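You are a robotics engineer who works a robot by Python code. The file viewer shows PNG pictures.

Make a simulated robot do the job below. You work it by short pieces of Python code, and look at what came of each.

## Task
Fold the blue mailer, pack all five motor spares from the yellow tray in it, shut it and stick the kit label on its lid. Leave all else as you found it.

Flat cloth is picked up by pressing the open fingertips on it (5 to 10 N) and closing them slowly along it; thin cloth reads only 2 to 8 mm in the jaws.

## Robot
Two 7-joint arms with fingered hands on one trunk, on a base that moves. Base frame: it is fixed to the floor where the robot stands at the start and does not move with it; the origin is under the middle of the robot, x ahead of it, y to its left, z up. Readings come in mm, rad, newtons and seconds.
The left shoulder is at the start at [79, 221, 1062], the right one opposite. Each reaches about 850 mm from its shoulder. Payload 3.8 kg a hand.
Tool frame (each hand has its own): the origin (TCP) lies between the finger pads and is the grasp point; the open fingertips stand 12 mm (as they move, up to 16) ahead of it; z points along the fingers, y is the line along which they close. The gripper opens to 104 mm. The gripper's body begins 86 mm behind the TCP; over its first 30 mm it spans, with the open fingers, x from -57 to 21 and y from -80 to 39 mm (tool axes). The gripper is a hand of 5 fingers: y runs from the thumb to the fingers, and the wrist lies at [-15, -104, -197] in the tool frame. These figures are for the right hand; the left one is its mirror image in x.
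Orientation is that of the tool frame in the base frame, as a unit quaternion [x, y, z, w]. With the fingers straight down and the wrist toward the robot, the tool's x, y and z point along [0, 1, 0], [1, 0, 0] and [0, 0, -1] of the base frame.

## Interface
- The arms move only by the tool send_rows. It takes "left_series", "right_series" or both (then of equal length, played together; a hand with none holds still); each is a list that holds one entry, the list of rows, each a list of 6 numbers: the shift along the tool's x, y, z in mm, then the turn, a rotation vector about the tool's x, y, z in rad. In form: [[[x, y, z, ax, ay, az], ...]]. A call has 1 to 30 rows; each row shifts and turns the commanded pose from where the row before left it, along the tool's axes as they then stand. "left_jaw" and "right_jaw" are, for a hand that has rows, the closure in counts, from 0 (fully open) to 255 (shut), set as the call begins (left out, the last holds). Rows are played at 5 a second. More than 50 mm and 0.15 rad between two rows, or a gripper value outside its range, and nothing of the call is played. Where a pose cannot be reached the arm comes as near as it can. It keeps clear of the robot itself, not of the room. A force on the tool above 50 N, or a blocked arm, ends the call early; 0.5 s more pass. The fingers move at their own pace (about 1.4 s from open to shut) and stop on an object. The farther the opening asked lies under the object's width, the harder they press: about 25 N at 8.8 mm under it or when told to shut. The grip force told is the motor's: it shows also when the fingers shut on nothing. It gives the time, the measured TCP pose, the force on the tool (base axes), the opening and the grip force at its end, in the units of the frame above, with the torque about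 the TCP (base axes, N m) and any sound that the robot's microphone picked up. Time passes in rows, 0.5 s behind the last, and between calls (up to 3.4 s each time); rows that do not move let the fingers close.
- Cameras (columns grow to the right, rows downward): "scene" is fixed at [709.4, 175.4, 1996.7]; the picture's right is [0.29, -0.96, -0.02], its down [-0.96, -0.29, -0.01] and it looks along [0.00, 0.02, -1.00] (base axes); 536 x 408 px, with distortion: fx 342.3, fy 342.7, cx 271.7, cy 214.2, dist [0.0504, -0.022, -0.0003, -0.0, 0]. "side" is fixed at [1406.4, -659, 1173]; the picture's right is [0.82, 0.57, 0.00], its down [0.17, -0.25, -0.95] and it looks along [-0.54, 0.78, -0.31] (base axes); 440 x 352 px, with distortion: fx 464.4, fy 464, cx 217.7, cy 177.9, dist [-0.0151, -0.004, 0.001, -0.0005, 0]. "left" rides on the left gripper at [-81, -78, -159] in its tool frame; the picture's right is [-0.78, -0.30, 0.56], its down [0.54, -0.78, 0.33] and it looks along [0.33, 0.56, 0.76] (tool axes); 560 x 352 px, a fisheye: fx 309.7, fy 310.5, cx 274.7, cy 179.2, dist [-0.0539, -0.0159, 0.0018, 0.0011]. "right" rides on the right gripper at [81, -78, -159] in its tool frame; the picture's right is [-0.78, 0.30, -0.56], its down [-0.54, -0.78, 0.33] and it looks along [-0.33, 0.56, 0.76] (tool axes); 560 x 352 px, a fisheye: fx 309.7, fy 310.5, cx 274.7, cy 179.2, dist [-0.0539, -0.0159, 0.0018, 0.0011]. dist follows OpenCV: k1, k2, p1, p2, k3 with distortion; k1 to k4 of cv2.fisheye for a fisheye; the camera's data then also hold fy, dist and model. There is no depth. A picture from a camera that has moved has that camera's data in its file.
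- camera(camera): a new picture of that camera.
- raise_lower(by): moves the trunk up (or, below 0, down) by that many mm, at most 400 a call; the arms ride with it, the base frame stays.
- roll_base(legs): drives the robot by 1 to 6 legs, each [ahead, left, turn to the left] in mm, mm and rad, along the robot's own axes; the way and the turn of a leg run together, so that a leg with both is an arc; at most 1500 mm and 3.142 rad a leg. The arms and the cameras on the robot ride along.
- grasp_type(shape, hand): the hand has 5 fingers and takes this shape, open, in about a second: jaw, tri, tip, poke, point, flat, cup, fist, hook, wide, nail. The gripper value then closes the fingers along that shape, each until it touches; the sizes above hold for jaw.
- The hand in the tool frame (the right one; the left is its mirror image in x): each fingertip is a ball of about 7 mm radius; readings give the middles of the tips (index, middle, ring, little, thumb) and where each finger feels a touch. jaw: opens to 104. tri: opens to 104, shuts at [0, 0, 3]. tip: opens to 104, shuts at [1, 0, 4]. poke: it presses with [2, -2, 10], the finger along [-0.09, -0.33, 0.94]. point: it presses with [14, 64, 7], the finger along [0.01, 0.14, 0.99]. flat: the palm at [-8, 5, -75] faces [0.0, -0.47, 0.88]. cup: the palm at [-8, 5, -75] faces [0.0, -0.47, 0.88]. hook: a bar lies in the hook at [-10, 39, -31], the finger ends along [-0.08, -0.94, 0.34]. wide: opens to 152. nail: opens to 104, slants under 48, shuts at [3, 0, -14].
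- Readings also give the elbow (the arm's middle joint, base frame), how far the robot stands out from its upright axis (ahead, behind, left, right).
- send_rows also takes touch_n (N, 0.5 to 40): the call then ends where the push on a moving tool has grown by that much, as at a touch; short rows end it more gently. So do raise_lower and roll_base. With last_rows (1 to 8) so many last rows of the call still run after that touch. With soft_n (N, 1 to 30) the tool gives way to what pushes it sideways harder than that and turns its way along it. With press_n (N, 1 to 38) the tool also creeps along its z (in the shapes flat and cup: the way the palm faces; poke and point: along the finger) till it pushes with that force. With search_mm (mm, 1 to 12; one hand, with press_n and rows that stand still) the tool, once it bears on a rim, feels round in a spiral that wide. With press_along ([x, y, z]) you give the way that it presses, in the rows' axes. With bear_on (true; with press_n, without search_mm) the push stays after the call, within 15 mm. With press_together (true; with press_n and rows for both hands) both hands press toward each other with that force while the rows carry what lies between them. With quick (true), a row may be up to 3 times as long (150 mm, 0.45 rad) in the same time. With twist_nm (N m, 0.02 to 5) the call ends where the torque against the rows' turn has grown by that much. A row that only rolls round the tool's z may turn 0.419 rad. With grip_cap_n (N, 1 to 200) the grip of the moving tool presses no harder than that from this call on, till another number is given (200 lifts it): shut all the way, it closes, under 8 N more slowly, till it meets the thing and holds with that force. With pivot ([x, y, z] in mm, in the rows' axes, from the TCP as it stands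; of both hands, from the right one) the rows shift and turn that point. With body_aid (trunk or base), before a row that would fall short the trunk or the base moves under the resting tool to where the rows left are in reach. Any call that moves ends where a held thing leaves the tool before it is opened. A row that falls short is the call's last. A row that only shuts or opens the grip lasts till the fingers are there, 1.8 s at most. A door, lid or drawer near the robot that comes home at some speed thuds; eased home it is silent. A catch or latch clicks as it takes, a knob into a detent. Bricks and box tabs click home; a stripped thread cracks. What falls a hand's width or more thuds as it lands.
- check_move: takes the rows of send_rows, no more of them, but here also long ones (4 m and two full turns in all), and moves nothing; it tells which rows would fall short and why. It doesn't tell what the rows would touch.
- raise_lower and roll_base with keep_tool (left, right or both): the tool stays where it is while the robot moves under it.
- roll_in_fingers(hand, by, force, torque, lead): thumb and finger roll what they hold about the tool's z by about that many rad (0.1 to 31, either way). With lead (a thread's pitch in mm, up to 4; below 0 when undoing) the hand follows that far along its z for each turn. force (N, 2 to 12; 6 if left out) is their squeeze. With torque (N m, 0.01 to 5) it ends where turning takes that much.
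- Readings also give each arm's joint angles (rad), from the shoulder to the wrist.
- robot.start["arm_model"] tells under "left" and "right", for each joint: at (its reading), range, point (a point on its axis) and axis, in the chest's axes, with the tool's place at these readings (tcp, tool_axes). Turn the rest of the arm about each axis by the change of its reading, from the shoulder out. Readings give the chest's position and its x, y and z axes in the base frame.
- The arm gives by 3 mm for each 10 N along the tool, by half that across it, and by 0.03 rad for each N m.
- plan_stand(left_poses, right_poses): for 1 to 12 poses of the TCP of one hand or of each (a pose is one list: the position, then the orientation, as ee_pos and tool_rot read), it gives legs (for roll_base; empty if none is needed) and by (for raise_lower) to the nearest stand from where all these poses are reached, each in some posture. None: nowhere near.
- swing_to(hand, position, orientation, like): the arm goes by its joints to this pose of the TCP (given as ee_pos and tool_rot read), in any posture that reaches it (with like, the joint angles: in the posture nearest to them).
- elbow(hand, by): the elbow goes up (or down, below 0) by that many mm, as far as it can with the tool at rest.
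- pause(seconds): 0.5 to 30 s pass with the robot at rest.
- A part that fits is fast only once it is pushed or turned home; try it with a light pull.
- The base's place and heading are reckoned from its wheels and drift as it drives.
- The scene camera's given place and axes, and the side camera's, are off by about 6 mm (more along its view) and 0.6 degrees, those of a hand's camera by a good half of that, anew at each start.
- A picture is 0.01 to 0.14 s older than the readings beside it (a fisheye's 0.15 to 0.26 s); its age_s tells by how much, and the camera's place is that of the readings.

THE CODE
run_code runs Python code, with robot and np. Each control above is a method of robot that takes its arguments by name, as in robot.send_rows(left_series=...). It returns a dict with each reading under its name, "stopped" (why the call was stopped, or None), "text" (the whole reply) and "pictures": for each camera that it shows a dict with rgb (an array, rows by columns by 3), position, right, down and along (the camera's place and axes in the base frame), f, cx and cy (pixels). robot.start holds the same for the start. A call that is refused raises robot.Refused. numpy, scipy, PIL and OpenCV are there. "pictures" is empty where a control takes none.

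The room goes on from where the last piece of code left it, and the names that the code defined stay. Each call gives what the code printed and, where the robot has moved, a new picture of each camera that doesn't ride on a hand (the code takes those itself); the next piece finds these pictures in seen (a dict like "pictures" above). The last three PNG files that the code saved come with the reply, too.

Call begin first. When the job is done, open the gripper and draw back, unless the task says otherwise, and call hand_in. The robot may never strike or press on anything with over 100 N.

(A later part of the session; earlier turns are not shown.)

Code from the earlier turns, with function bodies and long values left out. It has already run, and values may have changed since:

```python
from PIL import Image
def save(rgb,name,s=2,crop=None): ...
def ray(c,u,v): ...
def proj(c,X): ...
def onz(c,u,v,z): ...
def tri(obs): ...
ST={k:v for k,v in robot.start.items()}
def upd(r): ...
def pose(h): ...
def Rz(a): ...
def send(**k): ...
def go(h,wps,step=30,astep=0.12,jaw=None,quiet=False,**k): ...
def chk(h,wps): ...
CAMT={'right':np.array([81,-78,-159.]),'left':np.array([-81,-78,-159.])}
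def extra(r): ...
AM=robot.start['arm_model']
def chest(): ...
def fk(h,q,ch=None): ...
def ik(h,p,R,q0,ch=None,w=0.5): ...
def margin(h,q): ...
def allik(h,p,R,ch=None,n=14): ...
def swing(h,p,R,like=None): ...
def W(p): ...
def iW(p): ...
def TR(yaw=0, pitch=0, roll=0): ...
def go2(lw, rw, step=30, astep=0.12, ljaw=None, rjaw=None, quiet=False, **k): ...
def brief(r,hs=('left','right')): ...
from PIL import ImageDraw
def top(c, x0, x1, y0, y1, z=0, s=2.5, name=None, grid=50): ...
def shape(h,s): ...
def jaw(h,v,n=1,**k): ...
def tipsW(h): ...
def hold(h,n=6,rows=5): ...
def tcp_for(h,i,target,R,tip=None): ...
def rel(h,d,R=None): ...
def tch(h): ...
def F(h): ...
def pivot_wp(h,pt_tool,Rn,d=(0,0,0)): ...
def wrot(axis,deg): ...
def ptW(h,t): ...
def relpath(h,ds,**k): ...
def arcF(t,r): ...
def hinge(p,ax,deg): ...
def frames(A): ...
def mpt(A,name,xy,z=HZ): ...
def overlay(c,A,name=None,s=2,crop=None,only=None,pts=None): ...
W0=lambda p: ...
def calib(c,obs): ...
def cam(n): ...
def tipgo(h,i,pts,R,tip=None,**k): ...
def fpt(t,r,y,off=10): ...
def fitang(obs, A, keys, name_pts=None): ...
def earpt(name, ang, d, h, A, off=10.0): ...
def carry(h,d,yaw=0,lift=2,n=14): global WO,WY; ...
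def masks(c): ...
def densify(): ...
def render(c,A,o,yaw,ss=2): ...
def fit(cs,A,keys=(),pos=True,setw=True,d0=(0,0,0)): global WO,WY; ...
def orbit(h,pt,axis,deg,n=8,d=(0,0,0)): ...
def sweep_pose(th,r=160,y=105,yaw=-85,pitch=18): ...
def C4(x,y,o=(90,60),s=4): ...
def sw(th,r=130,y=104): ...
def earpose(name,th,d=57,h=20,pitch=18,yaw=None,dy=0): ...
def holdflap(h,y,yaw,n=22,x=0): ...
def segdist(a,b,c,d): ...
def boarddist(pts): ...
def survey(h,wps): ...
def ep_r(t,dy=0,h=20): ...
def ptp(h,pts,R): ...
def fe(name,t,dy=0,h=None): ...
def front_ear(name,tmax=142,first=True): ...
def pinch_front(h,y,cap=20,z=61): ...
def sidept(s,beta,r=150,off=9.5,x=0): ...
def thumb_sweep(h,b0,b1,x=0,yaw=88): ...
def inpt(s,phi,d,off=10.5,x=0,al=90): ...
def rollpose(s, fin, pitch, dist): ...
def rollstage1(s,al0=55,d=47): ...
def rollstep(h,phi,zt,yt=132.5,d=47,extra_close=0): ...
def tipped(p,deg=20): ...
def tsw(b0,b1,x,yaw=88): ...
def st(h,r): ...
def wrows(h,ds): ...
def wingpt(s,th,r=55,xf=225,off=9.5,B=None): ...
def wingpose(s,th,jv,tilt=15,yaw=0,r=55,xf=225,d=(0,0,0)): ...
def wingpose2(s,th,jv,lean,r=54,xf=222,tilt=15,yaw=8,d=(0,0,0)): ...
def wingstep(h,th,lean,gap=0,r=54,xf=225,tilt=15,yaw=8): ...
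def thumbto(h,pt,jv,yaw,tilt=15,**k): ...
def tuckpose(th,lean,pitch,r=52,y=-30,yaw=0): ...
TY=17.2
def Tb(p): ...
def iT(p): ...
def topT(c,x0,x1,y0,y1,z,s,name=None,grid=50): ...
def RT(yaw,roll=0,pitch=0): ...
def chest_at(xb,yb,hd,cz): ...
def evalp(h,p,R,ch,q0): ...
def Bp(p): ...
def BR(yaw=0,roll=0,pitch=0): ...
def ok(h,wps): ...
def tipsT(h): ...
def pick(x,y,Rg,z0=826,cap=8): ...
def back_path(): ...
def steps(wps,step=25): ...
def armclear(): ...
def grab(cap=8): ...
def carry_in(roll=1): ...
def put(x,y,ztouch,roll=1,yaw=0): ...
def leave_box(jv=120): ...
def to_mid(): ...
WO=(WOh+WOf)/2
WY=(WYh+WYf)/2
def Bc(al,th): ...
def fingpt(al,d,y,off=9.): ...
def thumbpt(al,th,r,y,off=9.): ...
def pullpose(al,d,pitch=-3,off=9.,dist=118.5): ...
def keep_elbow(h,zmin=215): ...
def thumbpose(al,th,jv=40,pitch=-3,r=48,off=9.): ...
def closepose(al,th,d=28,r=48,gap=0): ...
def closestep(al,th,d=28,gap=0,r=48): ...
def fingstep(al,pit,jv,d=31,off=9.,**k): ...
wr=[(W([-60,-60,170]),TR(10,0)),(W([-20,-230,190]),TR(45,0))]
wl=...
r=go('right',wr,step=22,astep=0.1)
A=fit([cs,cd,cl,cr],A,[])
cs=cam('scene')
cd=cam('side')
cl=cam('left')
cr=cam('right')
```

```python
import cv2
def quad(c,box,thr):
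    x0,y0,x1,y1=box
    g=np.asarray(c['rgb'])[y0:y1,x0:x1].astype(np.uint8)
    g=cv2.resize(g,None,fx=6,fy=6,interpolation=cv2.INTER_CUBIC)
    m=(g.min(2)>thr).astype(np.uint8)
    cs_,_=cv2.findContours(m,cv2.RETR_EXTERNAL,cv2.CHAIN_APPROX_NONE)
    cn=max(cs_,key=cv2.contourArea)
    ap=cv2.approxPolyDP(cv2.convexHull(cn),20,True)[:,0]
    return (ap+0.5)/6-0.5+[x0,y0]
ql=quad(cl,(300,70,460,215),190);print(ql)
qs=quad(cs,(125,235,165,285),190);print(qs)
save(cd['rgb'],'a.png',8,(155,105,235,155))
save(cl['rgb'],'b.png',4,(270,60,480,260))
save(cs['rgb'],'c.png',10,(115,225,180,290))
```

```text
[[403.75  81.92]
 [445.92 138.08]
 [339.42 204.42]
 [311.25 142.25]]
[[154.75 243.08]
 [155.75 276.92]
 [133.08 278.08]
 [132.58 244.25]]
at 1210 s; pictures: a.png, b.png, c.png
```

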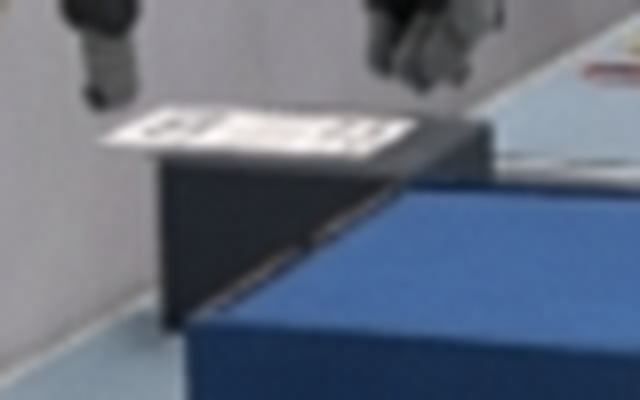

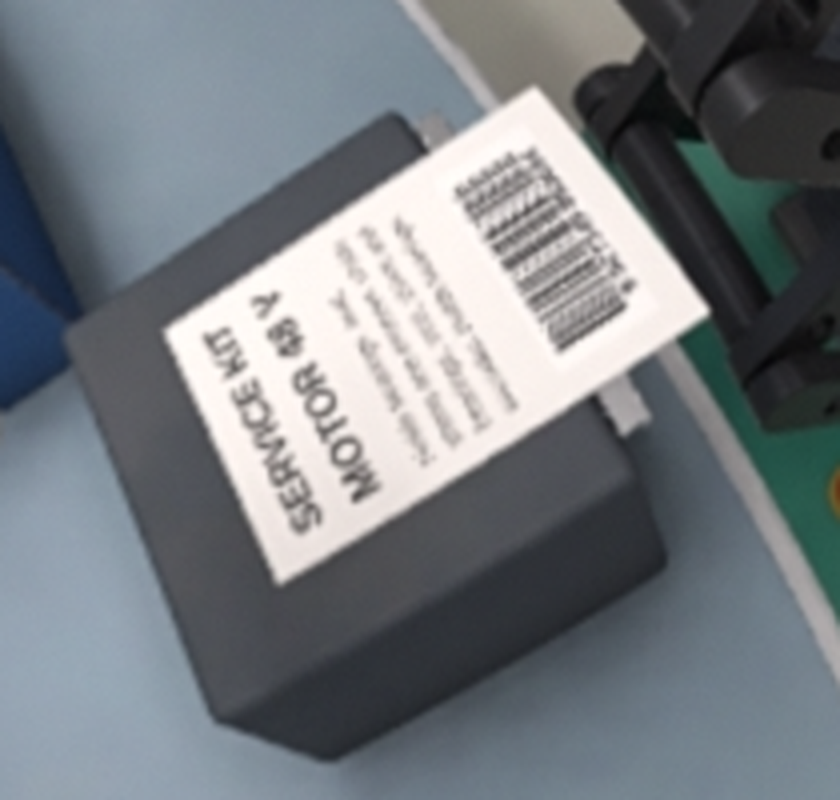

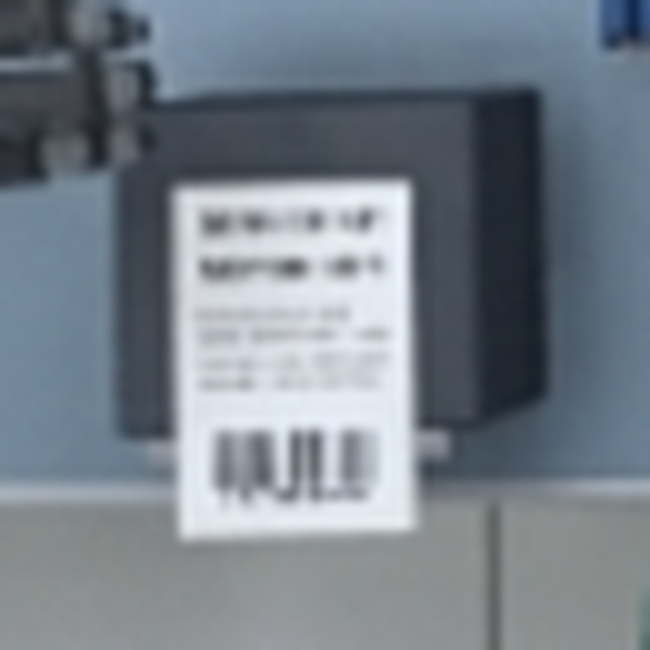

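```python
def px(u,v,s,x0,y0): return (u/s+x0-0.5, v/s+y0-0.5)
Lc={'nr':px(535,85,4,270,60),'nl':px(712,315,4,270,60),'fl':px(280,587,4,270,60),'fr':px(163,328,4,270,60)}
Sc={'nr':px(417,529,10,115,225),'nl':px(180,541,10,115,225),'fl':px(173,185,10,115,225),'fr':px(411,180,10,115,225)}
Dc={'nr':px(98,141,8,155,105),'nl':px(162,104,8,155,105),'fl':px(418,119,8,155,105),'fr':px(364,156,8,155,105)}
for k in Lc:
    a=tri([(cl,*Lc[k]),(cs,*Sc[k])]);b=tri([(cd,*Dc[k]),(cs,*Sc[k])]);c=tri([(cl,*Lc[k]),(cs,*Sc[k]),(cd,*Dc[k])]);d=tri([(cl,*Lc[k]),(cd,*Dc[k])])
    print(k,[(iT(x[0]).round(1),x[1]) for x in (a,b,d,c)])
for z in (876,885,890,895):
    print(z,{k:iT(onz(cl,*Lc[k],z)).round(1) for k in Lc})
# dispenser
for n,p in {'top far l':px(215,718,4,270,60),'top far r':px(66,338,4,270,60),'top near r':px(392,112,4,270,60),'top near l':px(632,480,4,270,60),'bar l':px(632,438,4,270,60),'bar l2':px(615,415,4,270,60),'bar r':px(440,115,4,270,60)}.items():
    print(n,iT(onz(cl,*p,890)).round(1))
for n,p in {'bot far l':px(332,762,4,270,60),'bot near l':px(667,562,4,270,60)}.items():
    print(n,iT(onz(cl,*p,801)).round(1))
print(iT(cl['position']))
```

```text
nr [(array([547.5, 361.1, 879.9]), [0.9, 0.9]), (array([547.4, 362.1, 876.5]), [0.5, 0.5]), (array([547. , 359.6, 877.3]), [1.0, 1.0]), (array([547.3, 360.8, 877.7]), [1.5, 1.2, 1.1])]
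nl [(array([546.1, 437.9, 881.1]), [0.1, 0.1]), (array([545.1, 438.9, 878.2]), [0.5, 0.5]), (array([545.6, 436.7, 878.6]), [0.1, 0.1]), (array([545.6, 437.7, 879.1]), [0.7, 1.0, 0.8])]
fl [(array([660.5, 439.3, 880.2]), [1.7, 1.7]), (array([661.4, 440.6, 878. ]), [0.5, 0.5]), (array([660.4, 438.2, 878.2]), [1.2, 1.2]), (array([660.8, 439.3, 878.7]), [2.0, 1.7, 0.7])]
fr [(array([661.1, 361.8, 879.7]), [1.5, 1.5]), (array([662.6, 363.4, 876.8]), [0.4, 0.4]), (array([662.1, 360.3, 877.3]), [1.9, 1.9]), (array([661.9, 361.8, 877.9]), [2.4, 1.1, 1.8])]
876 {'nr': array([545.8, 358. , 876. ]), 'nl': array([545.2, 435.6, 876. ]), 'fl': array([659.9, 436.8, 876. ]), 'fr': array([660.6, 358.6, 876. ])}
885 {'nr': array([547.7, 365. , 885. ]), 'nl': array([547.1, 439.7, 885. ]), 'fl': array([657.6, 440.9, 885. ]), 'fr': array([658.2, 365.6, 885. ])}
890 {'nr': array([548.7, 368.9, 890. ]), 'nl': array([548.2, 442. , 890. ]), 'fl': array([656.3, 443.2, 890. ]), 'fr': array([656.9, 369.5, 890. ])}
895 {'nr': array([549.8, 372.8, 895. ]), 'nl': array([549.2, 444.3, 895. ]), 'fl': array([655. , 445.5, 895. ]), 'fr': array([655.6, 373.4, 895. ])}
top far l [680.  462.2 890. ]
top far r [681.  355.2 890. ]
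top near r [581.5 352.4 890. ]
top near l [581.3 462.5 890. ]
bar l [576.9 455.  890. ]
bar l2 [577.5 448.8 890. ]
bar r [572.3 361.2 890. ]
bot far l [684.5 457.1 801. ]
bot near l [577.8 454.7 801. ]
[ 596.91  547.89 1120.4 ]
at 1210 s; pictures: none, as the robot has not moved
```

```python
np.set_printoptions(precision=2,suppress=True,linewidth=170)
G=(Tb([556,400,878]),RT(0,0,90)); G0=(Tb([510,400,878]),RT(0,0,90))
UP=(Tb([560,400,960]),RT(0,0,80))
PL=(W([-46,-19,128]),TR(0,65)); 
rng=np.random.default_rng(0)
rg=np.array(AM['left']['range'])
for (xb,yb) in [(120,130),(170,130),(120,200),(170,200),(200,100)]:
    ch=chest_at(xb,yb,0,1140)
    sols=[]
    for i in range(14):
        q0=rng.uniform(rg[:,0]+.3,rg[:,1]-.3) if i else np.array(ST['left_joint angles'])
        q,e=ik('left',*G0,q0,ch,w=0.05)
        if e<1:
            J=fk('left',q,ch)[2];m=np.minimum(q-rg[:,0],rg[:,1]-q).min()
            sols.append((m,q,iT(J[3]),i))
    sols.sort(key=lambda s:-s[0])
    print((xb,yb))
    for m,q,el,i in sols[:4]: print('   ',i,round(m,2),q,el.round())
```

```text
(120, 130)
    11 0.28 [ 0.39  1.22 -1.42  1.97 -1.79 -1.73  2.38] [ 206.  616. 1012.]
    0 0.25 [ 0.49  1.23 -1.52  1.97  1.37  1.76 -0.76] [ 214.  616. 1015.]
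    5 0.14 [-0.46 -0.26  0.35  1.97 -0.41  0.99  0.5 ] [ 31. 286. 885.]
    10 0.13 [-0.46 -0.26  0.35  1.97  2.73 -0.99 -2.64] [ 31. 286. 885.]
(170, 130)
    5 0.43 [-0.73  0.43 -0.02  2.04  0.48  1.12 -0.23] [ 36. 472. 942.]
    7 0.26 [ 0.01  1.24 -1.13  2.04  1.21  1.75 -0.77] [ 217.  619. 1014.]
    11 0.15 [-0.62 -0.25  0.33  2.04 -0.33  1.07  0.47] [ 42. 288. 911.]
    13 0.12 [ 2.78  2.01  2.44  2.04  1.1   1.6  -0.71] [ 172.  608. 1001.]
(120, 200)
    5 0.52 [-0.03  0.96 -0.92  2.   -2.01 -1.47  2.28] [155. 646. 947.]
    4 0.52 [-0.35  0.7  -0.5   2.   -2.28 -1.21  2.44] [ 82. 599. 919.]
    13 0.52 [-0.21  0.85 -0.7   2.    1.02  1.34 -0.8 ] [119. 628. 933.]
    1 0.52 [-0.51  0.32 -0.2   2.    0.43  0.99 -0.37] [ 22. 508. 897.]
(170, 200)
    7 0.45 [-0.26  0.96 -0.82  2.06  1.01  1.5  -0.86] [166. 647. 956.]
    9 0.28 [ 0.22  1.09 -1.37  2.06 -1.95 -1.73  2.17] [239. 666. 973.]
    4 0.27 [ 0.25  1.09 -1.4   2.06  1.2   1.74 -0.98] [243. 666. 974.]
    12 0.26 [-0.71 -0.14  0.05  2.06 -0.16  1.03  0.13] [ 21. 383. 924.]
(200, 100)
    11 0.42 [-0.71  1.07 -0.36  2.04  1.    1.59 -0.58] [ 157.  573. 1017.]
    13 0.36 [-0.79  0.12  0.22  2.04  0.14  1.11  0.15] [ 34. 364. 942.]
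    12 0.31 [-0.84  0.47  0.06  2.04  0.5   1.21 -0.17] [ 50. 454. 968.]
    4 0.31 [-0.84  0.53  0.03  2.04  0.56  1.23 -0.22] [ 56. 469. 973.]
at 1210 s; pictures: none, as the robot has not moved
```

```python
def baseT():
    x,y,h=ST['robot x, y, heading'];p=iT([x,y,0]);return p[0],p[1],np.degrees(h)-TY
def driveT(x,y,hd=None,**k):
    x0,y0,h0=baseT();d=Rz(-h0).apply([x-x0,y-y0,0]);legs=[[float(d[0]),float(d[1]),0.0]]
    if hd is not None and abs(hd-h0)>0.5: legs.append([0.0,0.0,float(np.radians(hd-h0))])
    r=upd(robot.roll_base(legs=legs,**k));brief(r);print('base',np.round(baseT(),1));return r
print(baseT())
r=driveT(50,170,0)
print(iT(ST['left_ee_pos']),iT(ST['right_ee_pos']),iT(ST['left_elbow']),iT(ST['right_elbow']))
```

```text
(np.float64(301.5137972909473), np.float64(200.29757872523953), np.float64(-4.480336948095724))
t=1215.2 stop=None
 left W=[-375.1  307.2  160.1] F=[0.6 0.4 0.6] w=97.2 g=0.2
 right W=[-248.  -213.6  188.3] F=[0.9 0.1 0.7] w=75.3 g=0.0
base [ 45.5 175.1  -0. ]
[401.55 473.75 961.1 ] [537.82 -44.74 989.3 ] [  91.88  682.66 1152.6 ] [ 220.09 -318.74 1116.5 ]
at 1215 s; pictures: scene, side
```

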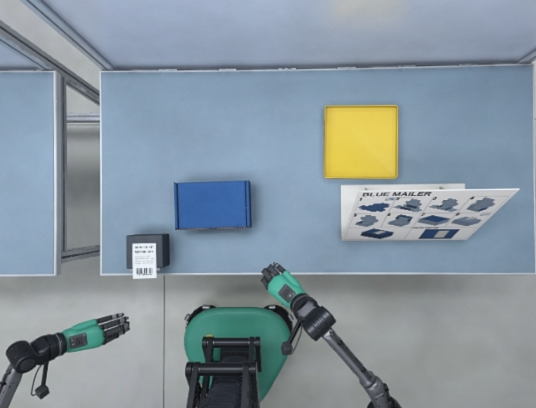

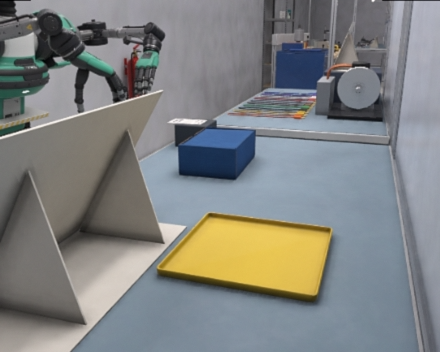

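```python
P1=(Tb([440,400,965]),RT(0,0,90))
q1,e=ik('left',*P1,[-0.3,0.6,-0.35,2.0,0.7,1.15,-0.55]);print(q1,e)
q0=np.array(ST['left_joint angles'])
for t in np.linspace(0,1,9):
    p,R,J=fk('left',q0+(q1-q0)*t);print(round(t,2),iT(p).round(),'el',iT(J[3]).round(),'wr',iT(J[5]).round(),'cam',iT(p+R.apply(CAMT['left'])).round())
```

```text
[-0.61  0.65 -0.15  2.3   0.86  0.96 -0.65] 0.001126860149404025
0.0 [403. 475. 961.] el [  92.  685. 1154.] wr [ 404.  579. 1159.] cam [ 312.  542. 1120.]
0.12 [451. 426. 919.] el [ 129.  684. 1135.] wr [ 421.  535. 1112.] cam [ 337.  493. 1062.]
0.25 [485. 367. 889.] el [ 153.  679. 1102.] wr [ 423.  495. 1062.] cam [ 349.  443. 1006.]
0.38 [506. 310. 879.] el [ 162.  670. 1060.] wr [ 412.  461. 1015.] cam [350. 394. 960.]
0.5 [517. 271. 888.] el [ 151.  656. 1016.] wr [391. 434. 973.] cam [344. 349. 928.]
0.62 [521. 262. 909.] el [122. 639. 977.] wr [362. 416. 937.] cam [334. 317. 910.]
0.75 [514. 287. 932.] el [ 78. 618. 948.] wr [328. 408. 907.] cam [323. 301. 900.]
0.88 [489. 338. 951.] el [ 22. 594. 937.] wr [288. 407. 881.] cam [306. 303. 894.]
1.0 [440. 400. 965.] el [-37. 567. 945.] wr [243. 415. 861.] cam [281. 319. 887.]
at 1215 s; pictures: none, as the robot has not moved
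```

```python
shape('left','tri')
r=relpath('left',[(0,0,70)],jaw=190)
P1=(Tb([450,400,1030]),RT(0,0,90))
q1,e=ik('left',*P1,[-0.3,0.6,-0.35,2.0,0.7,1.15,-0.55]);print(q1,e)
q0=np.array(ST['left_joint angles'])
for t in np.linspace(0,1,7):
    p,R,J=fk('left',q0+(q1-q0)*t);print(round(t,2),iT(p).round(),'el',iT(J[3]).round(),'wr',iT(J[5]).round())
try:
    r=swing('left',*P1,like=q1)
except robot.Refused as ex: print('refused',ex)
print(iT(ST['left_ee_pos']),iT(ST['left_elbow']),ST['left_fingertips'])
cl=cam('left');save(cl['rgb'],'a.png',2)
```

```text
t=1219.4 stop=None
 left W=[-374.1  306.7  231.8] F=[0.3 0.1 0.2] w=37.8 g=0.0
[-0.56  0.98 -0.15  2.46  1.24  1.07 -0.92] 5.3379830108763775
0.0 [ 404.  474. 1033.] el [ 103.  685. 1153.] wr [ 405.  579. 1231.]
0.17 [468. 407. 979.] el [ 136.  683. 1135.] wr [ 426.  529. 1162.]
0.33 [507. 340. 946.] el [ 154.  679. 1101.] wr [ 421.  487. 1091.]
0.5 [523. 290. 944.] el [ 151.  671. 1058.] wr [ 396.  454. 1028.]
0.67 [523. 282. 967.] el [ 124.  661. 1018.] wr [357. 431. 978.]
0.83 [503. 324. 999.] el [ 77. 647. 992.] wr [309. 419. 942.]
1.0 [ 452.  400. 1027.] el [ 17. 631. 988.] wr [256. 416. 920.]
refused it found no way there; nothing moved
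[ 402.57  473.32 1032.8 ] [ 101.94  683.73 1152.4 ] [[-9.0, 26.7, 3.6], [9.1, 25.5, 3.8], [25.4, -7.3, -55.0], [36.8, -8.2, -61.7], [-0.2, -22.3, 2.6]]
at 1220 s; pictures: scene, side, a.png
```

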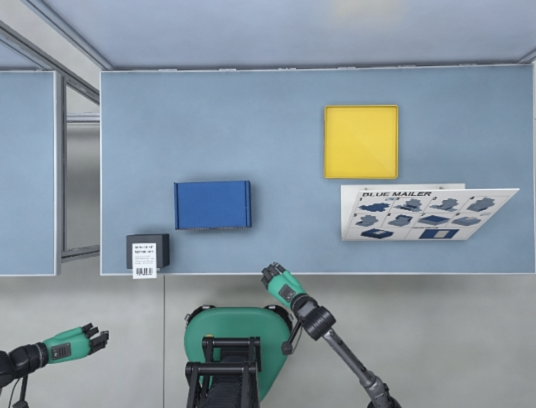

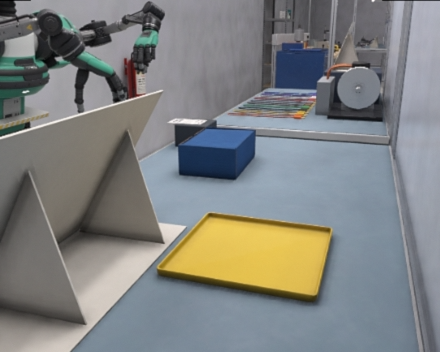

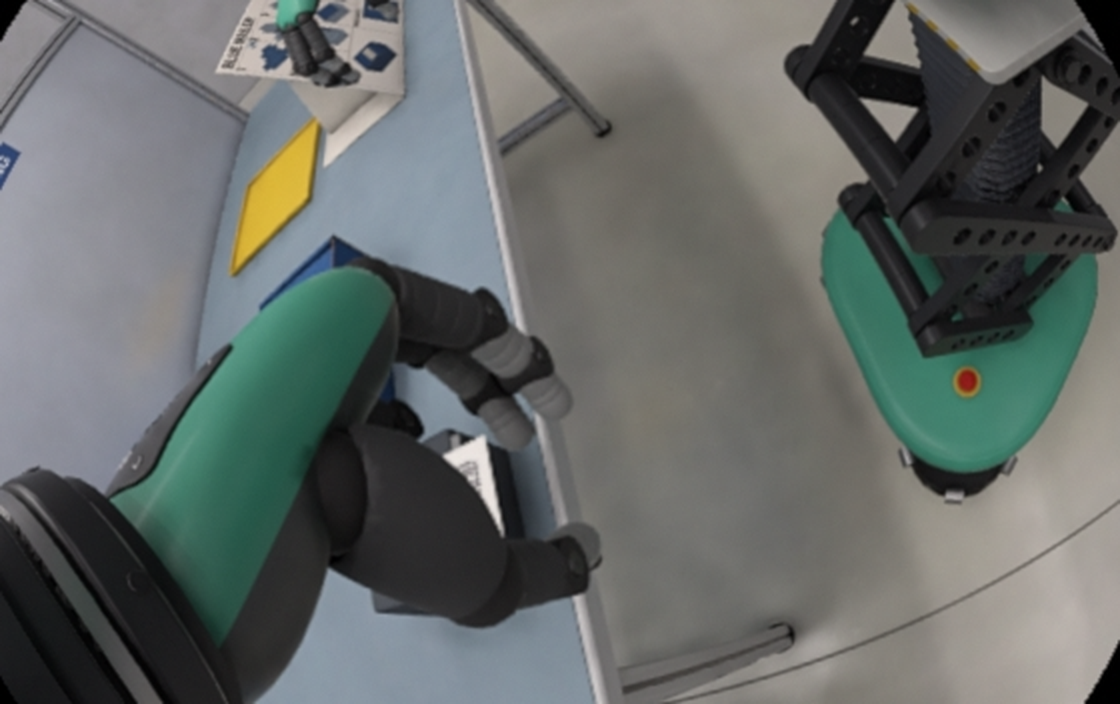

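```python
P1=(Tb([520,400,1010]),RT(0,0,80))
q1,e=ik('left',*P1,[-0.2,0.7,-0.45,2.0,0.9,1.0,-0.65]);print(q1,e)
q0=np.array(ST['left_joint angles'])
for t in np.linspace(0,1,7):
    p,R,J=fk('left',q0+(q1-q0)*t);print(round(t,2),iT(p).round(),'el',iT(J[3]).round(),'wr',iT(J[5]).round())
try:
    r=swing('left',*P1,like=q1)
except robot.Refused as ex: print('refused',ex)
print(iT(ST['left_ee_pos']),iT(ST['left_elbow']),ST['left_fingertips'])
cl=cam('left');save(cl['rgb'],'a.png',2)
```

```text
[-0.34  0.76 -0.12  2.4   1.52  0.69 -1.12] 0.0030516698093994276
0.0 [ 404.  474. 1033.] el [ 103.  685. 1153.] wr [ 405.  579. 1231.]
0.17 [461. 395. 991.] el [ 144.  682. 1130.] wr [ 430.  524. 1172.]
0.33 [497. 317. 969.] el [ 169.  674. 1088.] wr [ 432.  477. 1111.]
0.5 [519. 262. 973.] el [ 169.  660. 1036.] wr [ 416.  442. 1056.]
0.67 [535. 254. 994.] el [144. 642. 986.] wr [ 387.  421. 1009.]
0.83 [ 542.  304. 1011.] el [ 95. 618. 948.] wr [351. 412. 971.]
1.0 [ 520.  400. 1010.] el [ 29. 590. 931.] wr [308. 415. 941.]
refused it found no way there; nothing moved
[ 402.57  473.32 1032.8 ] [ 101.94  683.73 1152.4 ] [[-9.0, 26.7, 3.6], [9.1, 25.5, 3.8], [25.4, -7.3, -55.0], [36.8, -8.2, -61.7], [-0.2, -22.3, 2.6]]
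at 1220 s; pictures: scene, side, a.png
```

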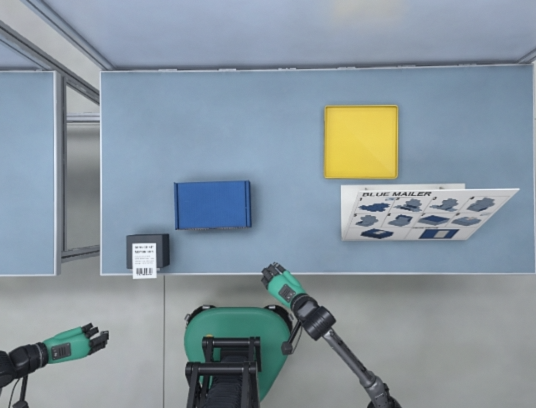

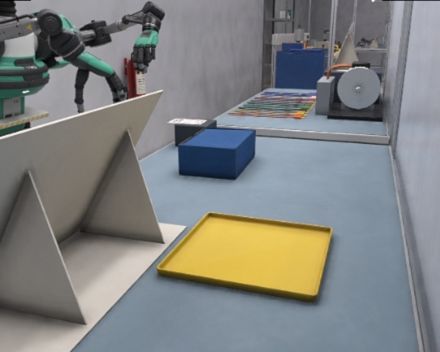

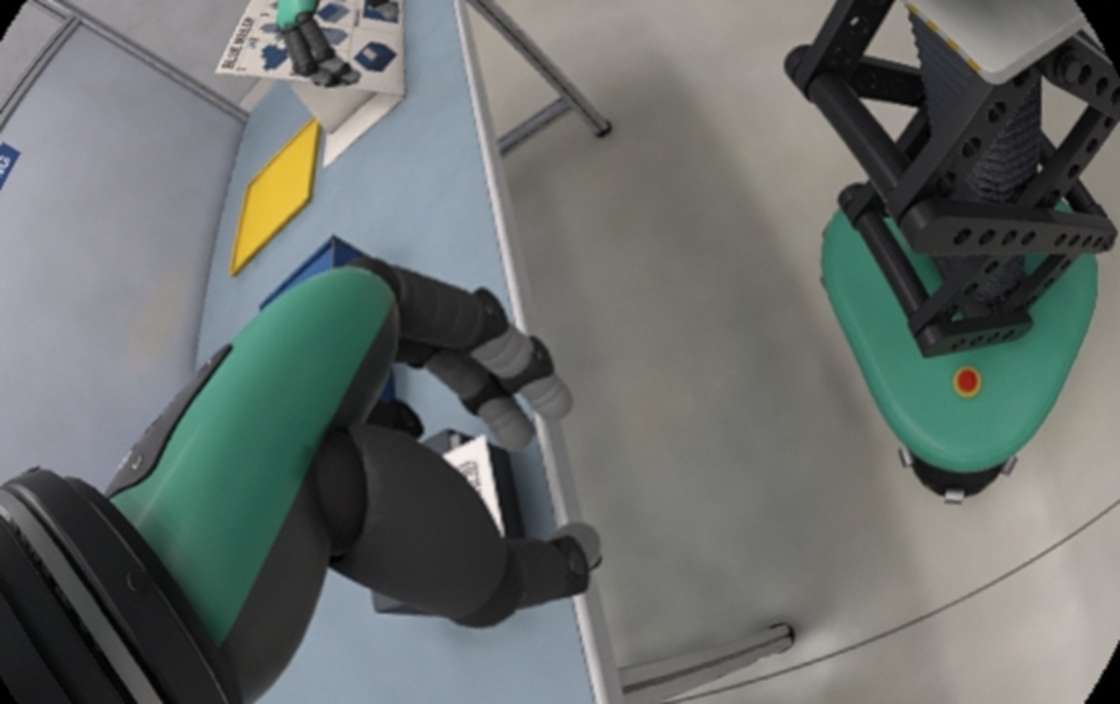

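```python
r=chk('left',[(Tb([520,420,1010]),RT(-30,0,30)),(Tb([520,400,980]),RT(0,0,60)),(Tb([480,400,900]),RT(0,0,90))])
r=chk('left',[(Tb([560,420,1010]),RT(0,0,20)),(Tb([560,400,980]),RT(0,0,60)),(Tb([480,400,880]),RT(0,0,90))])
print(robot.plan_stand(left_poses=[[float(x) for x in list(p)+list(R.as_quat())] for p,R in (G0,G,UP)])['text'])
```

```text
left hand would fall short: row 4, 5, 6 (row 4: joint 4 at its end (1 is at the shoulder); short by 3.0 mm and 0.07 rad; another posture of the arm reaches the last pose; with body_aid the robot looks for a place from which the rows are in reach)
left fingertips at the last pose, as now bent (base frame): [[347.0, 517.0, 920.0], [341.0, 534.0, 919.0], [280.0, 532.0, 891.0], [270.0, 541.0, 890.0], [343.0, 525.0, 874.0]]
every row is in reach
left fingertips at the last pose, as now bent (base frame): [[347.0, 517.0, 900.0], [341.0, 534.0, 899.0], [280.0, 532.0, 871.0], [270.0, 542.0, 870.0], [343.0, 525.0, 854.0]]
legs: []
by: 0.0
at 1220 s; pictures: scene, side
```

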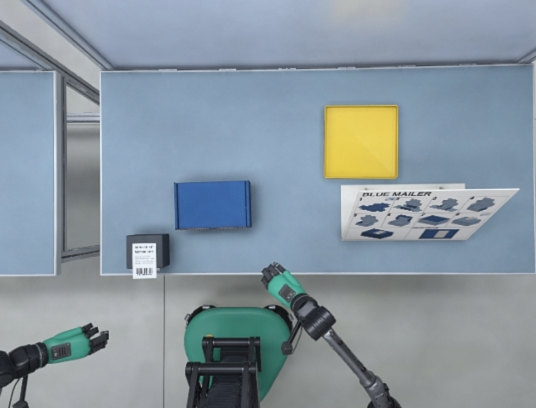

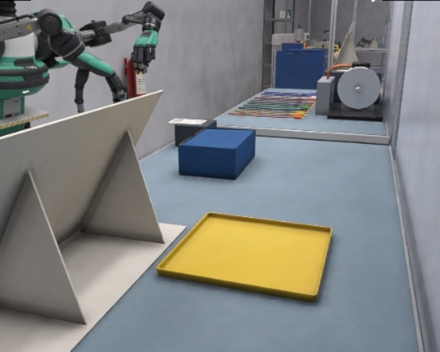

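```python
r=go('left',[(Tb([560,420,1020]),RT(0,0,20))],touch_n=None) if False else go('left',[(Tb([560,420,1020]),RT(0,0,20))])
print(ST['left_joint angles'],iT(ST['left_elbow']))
r=go('left',[(Tb([555,400,985]),RT(0,0,60))])
print(ST['left_joint angles'],iT(ST['left_elbow']))
r=go('left',[(Tb([500,400,940]),RT(0,0,70)),(Tb([480,400,880]),RT(0,0,90))])
print(ST['left_joint angles'],iT(ST['left_elbow']),iT(ST['left_ee_pos']))
cl=cam('left');save(cl['rgb'],'a.png',2)
```

```text
t=1222.9 stop=None
 left W=[-216.8  250.7  216.7] F=[ 0.9 -0.5 -0.1] w=26.4 g=0.1
[1.208, 1.407, -0.92, 2.344, 0.784, -1.134, 1.047] [ 173.38  674.39 1115.1 ]
t=1224.4 stop=None
 left W=[-225.4  230.5  184.7] F=[-0.4 -0.5  0.1] w=26.7 g=0.1
[0.791, 1.431, -1.173, 2.452, -0.75, -1.112, 1.901] [ 151.29  676.1  1089.6 ]
t=1226.2 stop=None
 left W=[-297.4  233.8   77.8] F=[ 0.7 -0.2  0.4] w=26.7 g=0.1
[0.559, 1.098, -1.497, 1.92, -1.731, -1.67, 2.309] [167.8 635.4 989.8] [480.59 401.75 878.8 ]
at 1226 s; pictures: scene, side, a.png
```

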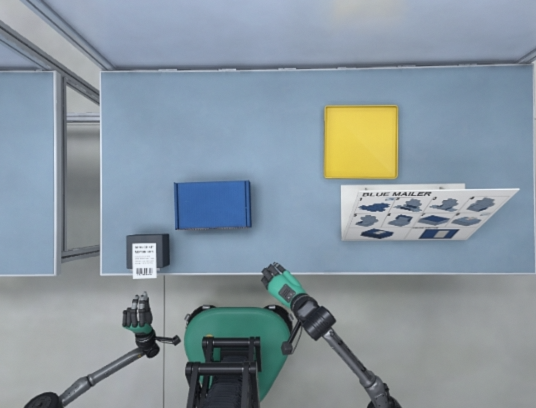

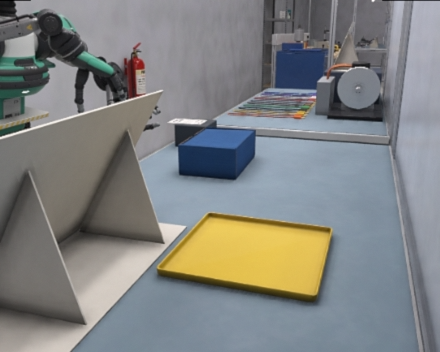

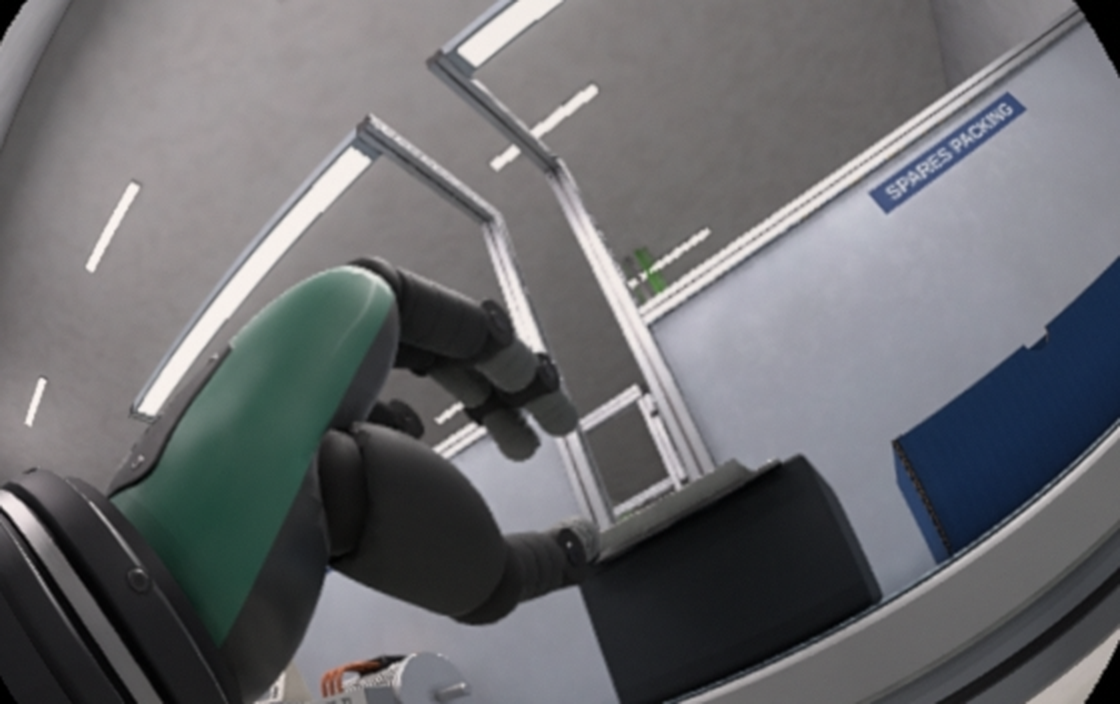

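```python
LAB=np.array([[546.5,361,878],[546,438,878],[661,439,878],[662,362,878]],float)
def ovT(c,pts,name,s,crop,cols=None):
    im=Image.fromarray(np.asarray(c['rgb']).astype(np.uint8)).crop(crop);im=im.resize((int(im.width*s),int(im.height*s)),Image.LANCZOS);d=ImageDraw.Draw(im)
    for i,(u,v) in enumerate((proj(c,[Tb(p) for p in pts])+.5-crop[:2])*s-.5): d.ellipse([u-3,v-3,u+3,v+3],outline=(255,0,0) if i<4 else (255,255,0))
    im.save(name)
cs=cam('scene');cd=cam('side')
pts=list(LAB)+list(tipsT('left')[[0,1,4]])
print(tipsT('left'))
ovT(cl,pts+[(570,350,876),(570,452,876),(578,342,877),(578,342,801),(578,457,801)],'a.png',4,(220,160,460,352))
ovT(cs,pts,'b.png',8,(105,230,195,340))
ovT(cd,pts,'c.png',9,(125,90,225,150))
```

```text
[[484.01 393.22 899.38]
 [483.85 411.03 898.78]
 [425.7  427.3  871.21]
 [419.23 437.52 870.62]
 [482.76 401.57 858.42]]
at 1226 s; pictures: a.png, b.png, c.png
```

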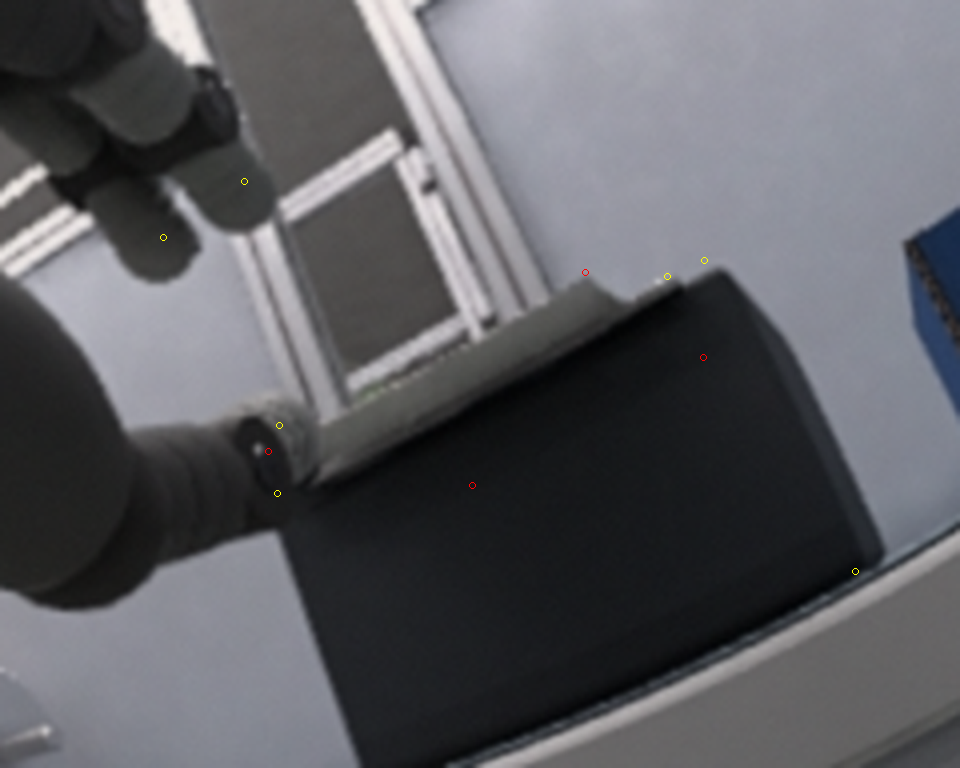

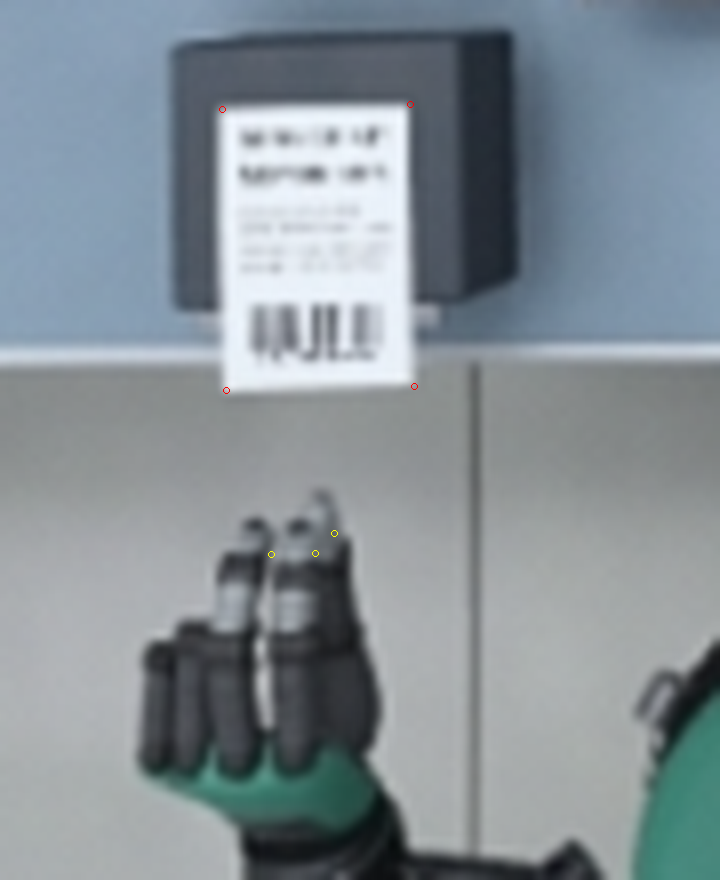

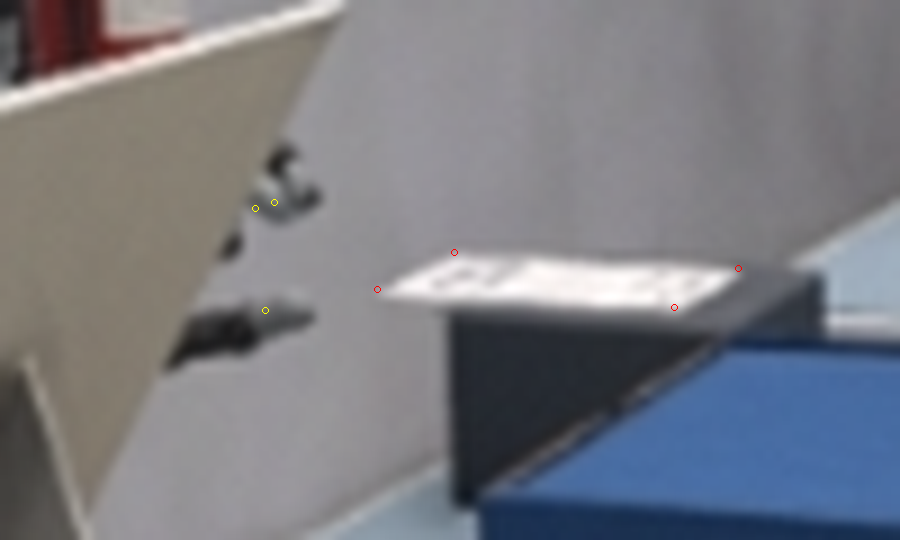

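```python
OFF=np.array([8,6,0.])   # real = odom + OFF  (table frame)
r=go('left',[(Tb(np.array([532,400,878])-OFF),RT(0,0,90))],step=15)
def look3(extra=()):
    global cl,cs,cd
    cl=cam('left');cs=cam('scene');cd=cam('side')
    t=tipsT('left')[[0,1,4]]
    ovT(cl,list(LAB-OFF)+list(t),'a.png',4,(200,130,440,340))
    ovT(cs,list(LAB)+list(t+OFF),'b.png',8,(105,230,195,340))
    ovT(cd,list(LAB)+list(t+OFF),'c.png',9,(125,90,225,150))
    print(t+OFF)
look3()
```

```text
t=1227.3 stop=None
 left W=[-253.   223.3   77.6] F=[-0.3 -0.  -0.9] w=26.7 g=0.0
[[536.88 389.73 899.2 ]
 [536.67 407.53 898.44]
 [534.96 397.67 858.19]]
at 1227 s; pictures: scene, side, a.png, b.png, c.png
```

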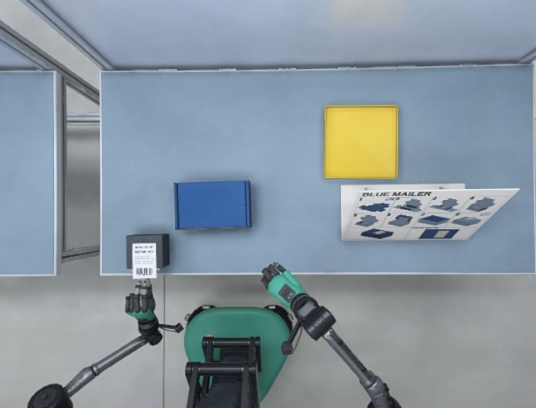

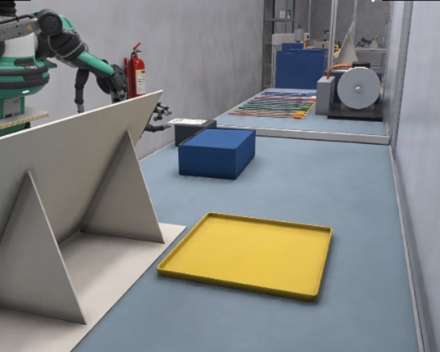

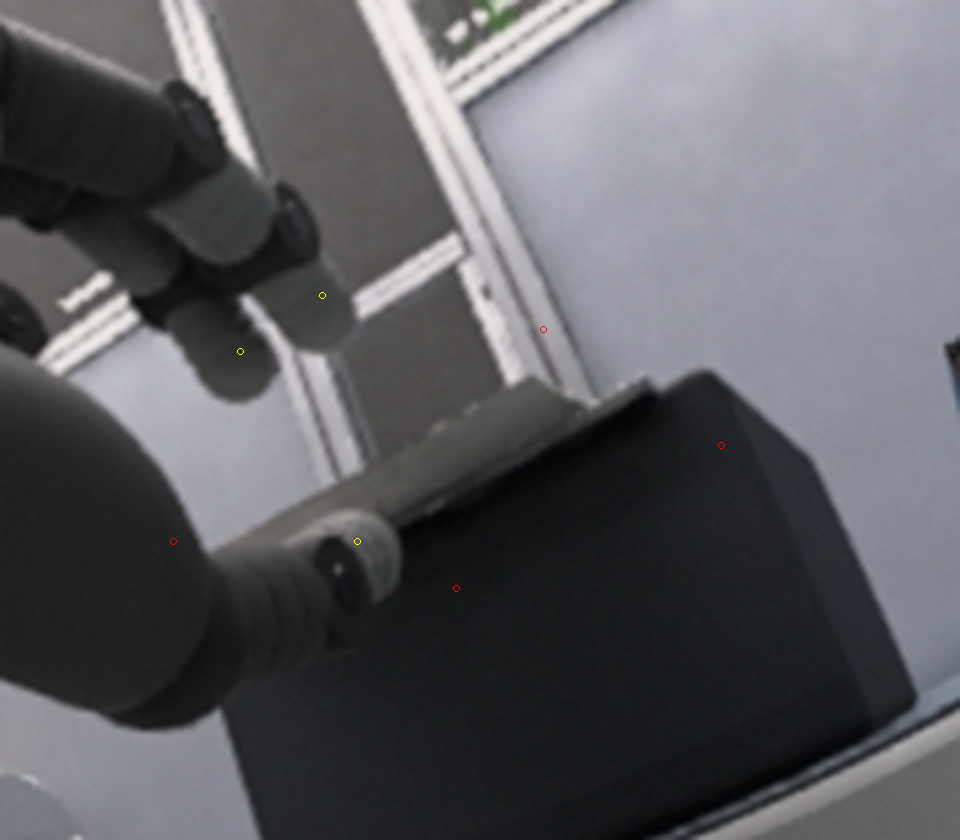

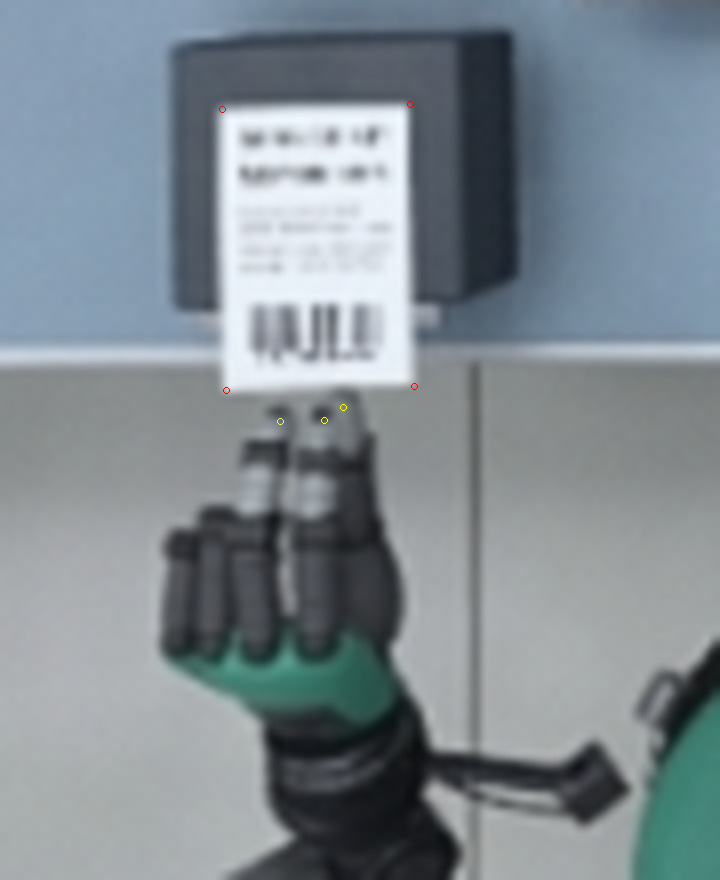

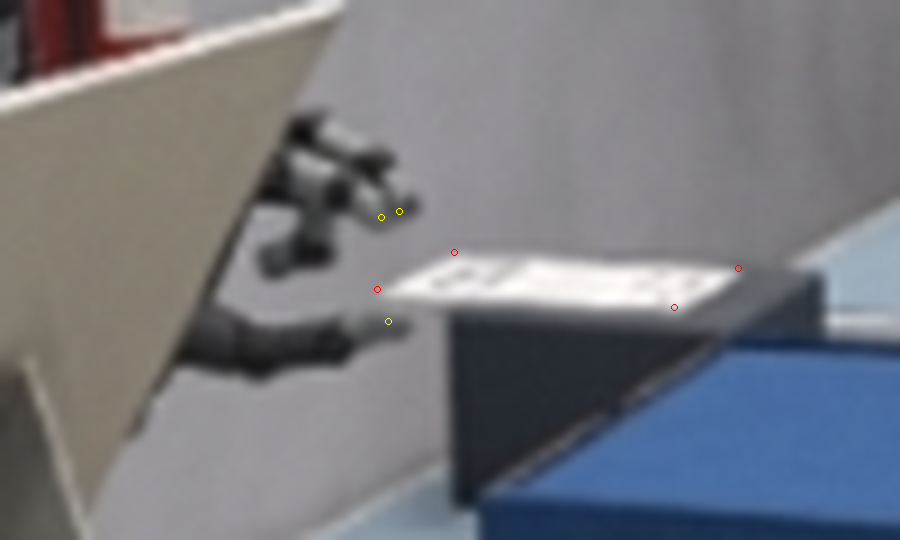

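```python
def onT(c,u,v,ax,val):
    o,d=ray(c,u,v);o=iT(o);d=iT(d);return o+d*(val-o[ax])/d[ax]
for n,(u,v),xx in [('corner',(530,377),538.5),('edge',(330,490),538.3),('edge2',(230,548),538.3),('bar end',(645,378),562),('disp',(708,368),570),('disp bot',(918,698),570)]:
    print(n,onT(cl,*px(u,v,4,200,130),0,xx))
t=tipsT('left')
for i,(u,v) in {0:(316,314),1:(237,362),4:(358,552)}.items():
    print(i,onT(cl,*px(u,v,4,200,130),0,t[i][0]),t[i])
print(iT(cl['position']))
```

```text
corner [538.5  360.1  872.42]
edge [538.3  399.06 872.57]
edge2 [538.3  421.15 871.95]
bar end [562.   348.37 870.96]
disp [570.   339.06 869.31]
disp bot [570.   330.57 800.39]
0 [528.88 386.05 897.04] [528.88 383.73 899.2 ]
1 [528.67 402.81 897.24] [528.67 401.53 898.44]
4 [526.96 392.25 856.7 ] [526.96 391.67 858.19]
[366.63 310.89 801.8 ]
at 1227 s; pictures: none, as the robot has not moved
```

```python
r=go('left',[(Tb(np.array([554.5,401,876])-OFF),RT(0,0,90))],step=5,touch_n=2)
r=jaw('left',222,3);brief(r,('left',))
look3()
```

```text
t=1228.8 stop=None
 left W=[-230.6  226.1   74.5] F=[-0.8 -0.2  0.2] w=26.7 g=0.1
t=1230.2 stop=None
 left W=[-229.7  225.6   75.6] F=[ 0.2  0.3 -0.5] w=14.1 g=0.2
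   | left_mean force: [0.02, 0.02, 0.23]
   | right_mean force: [-0.05, 0.08, 0.37]
[[560.53 392.6  890.86]
 [561.28 409.4  890.86]
 [559.68 400.87 862.8 ]]
at 1230 s; pictures: scene, side, a.png, b.png, c.png
```

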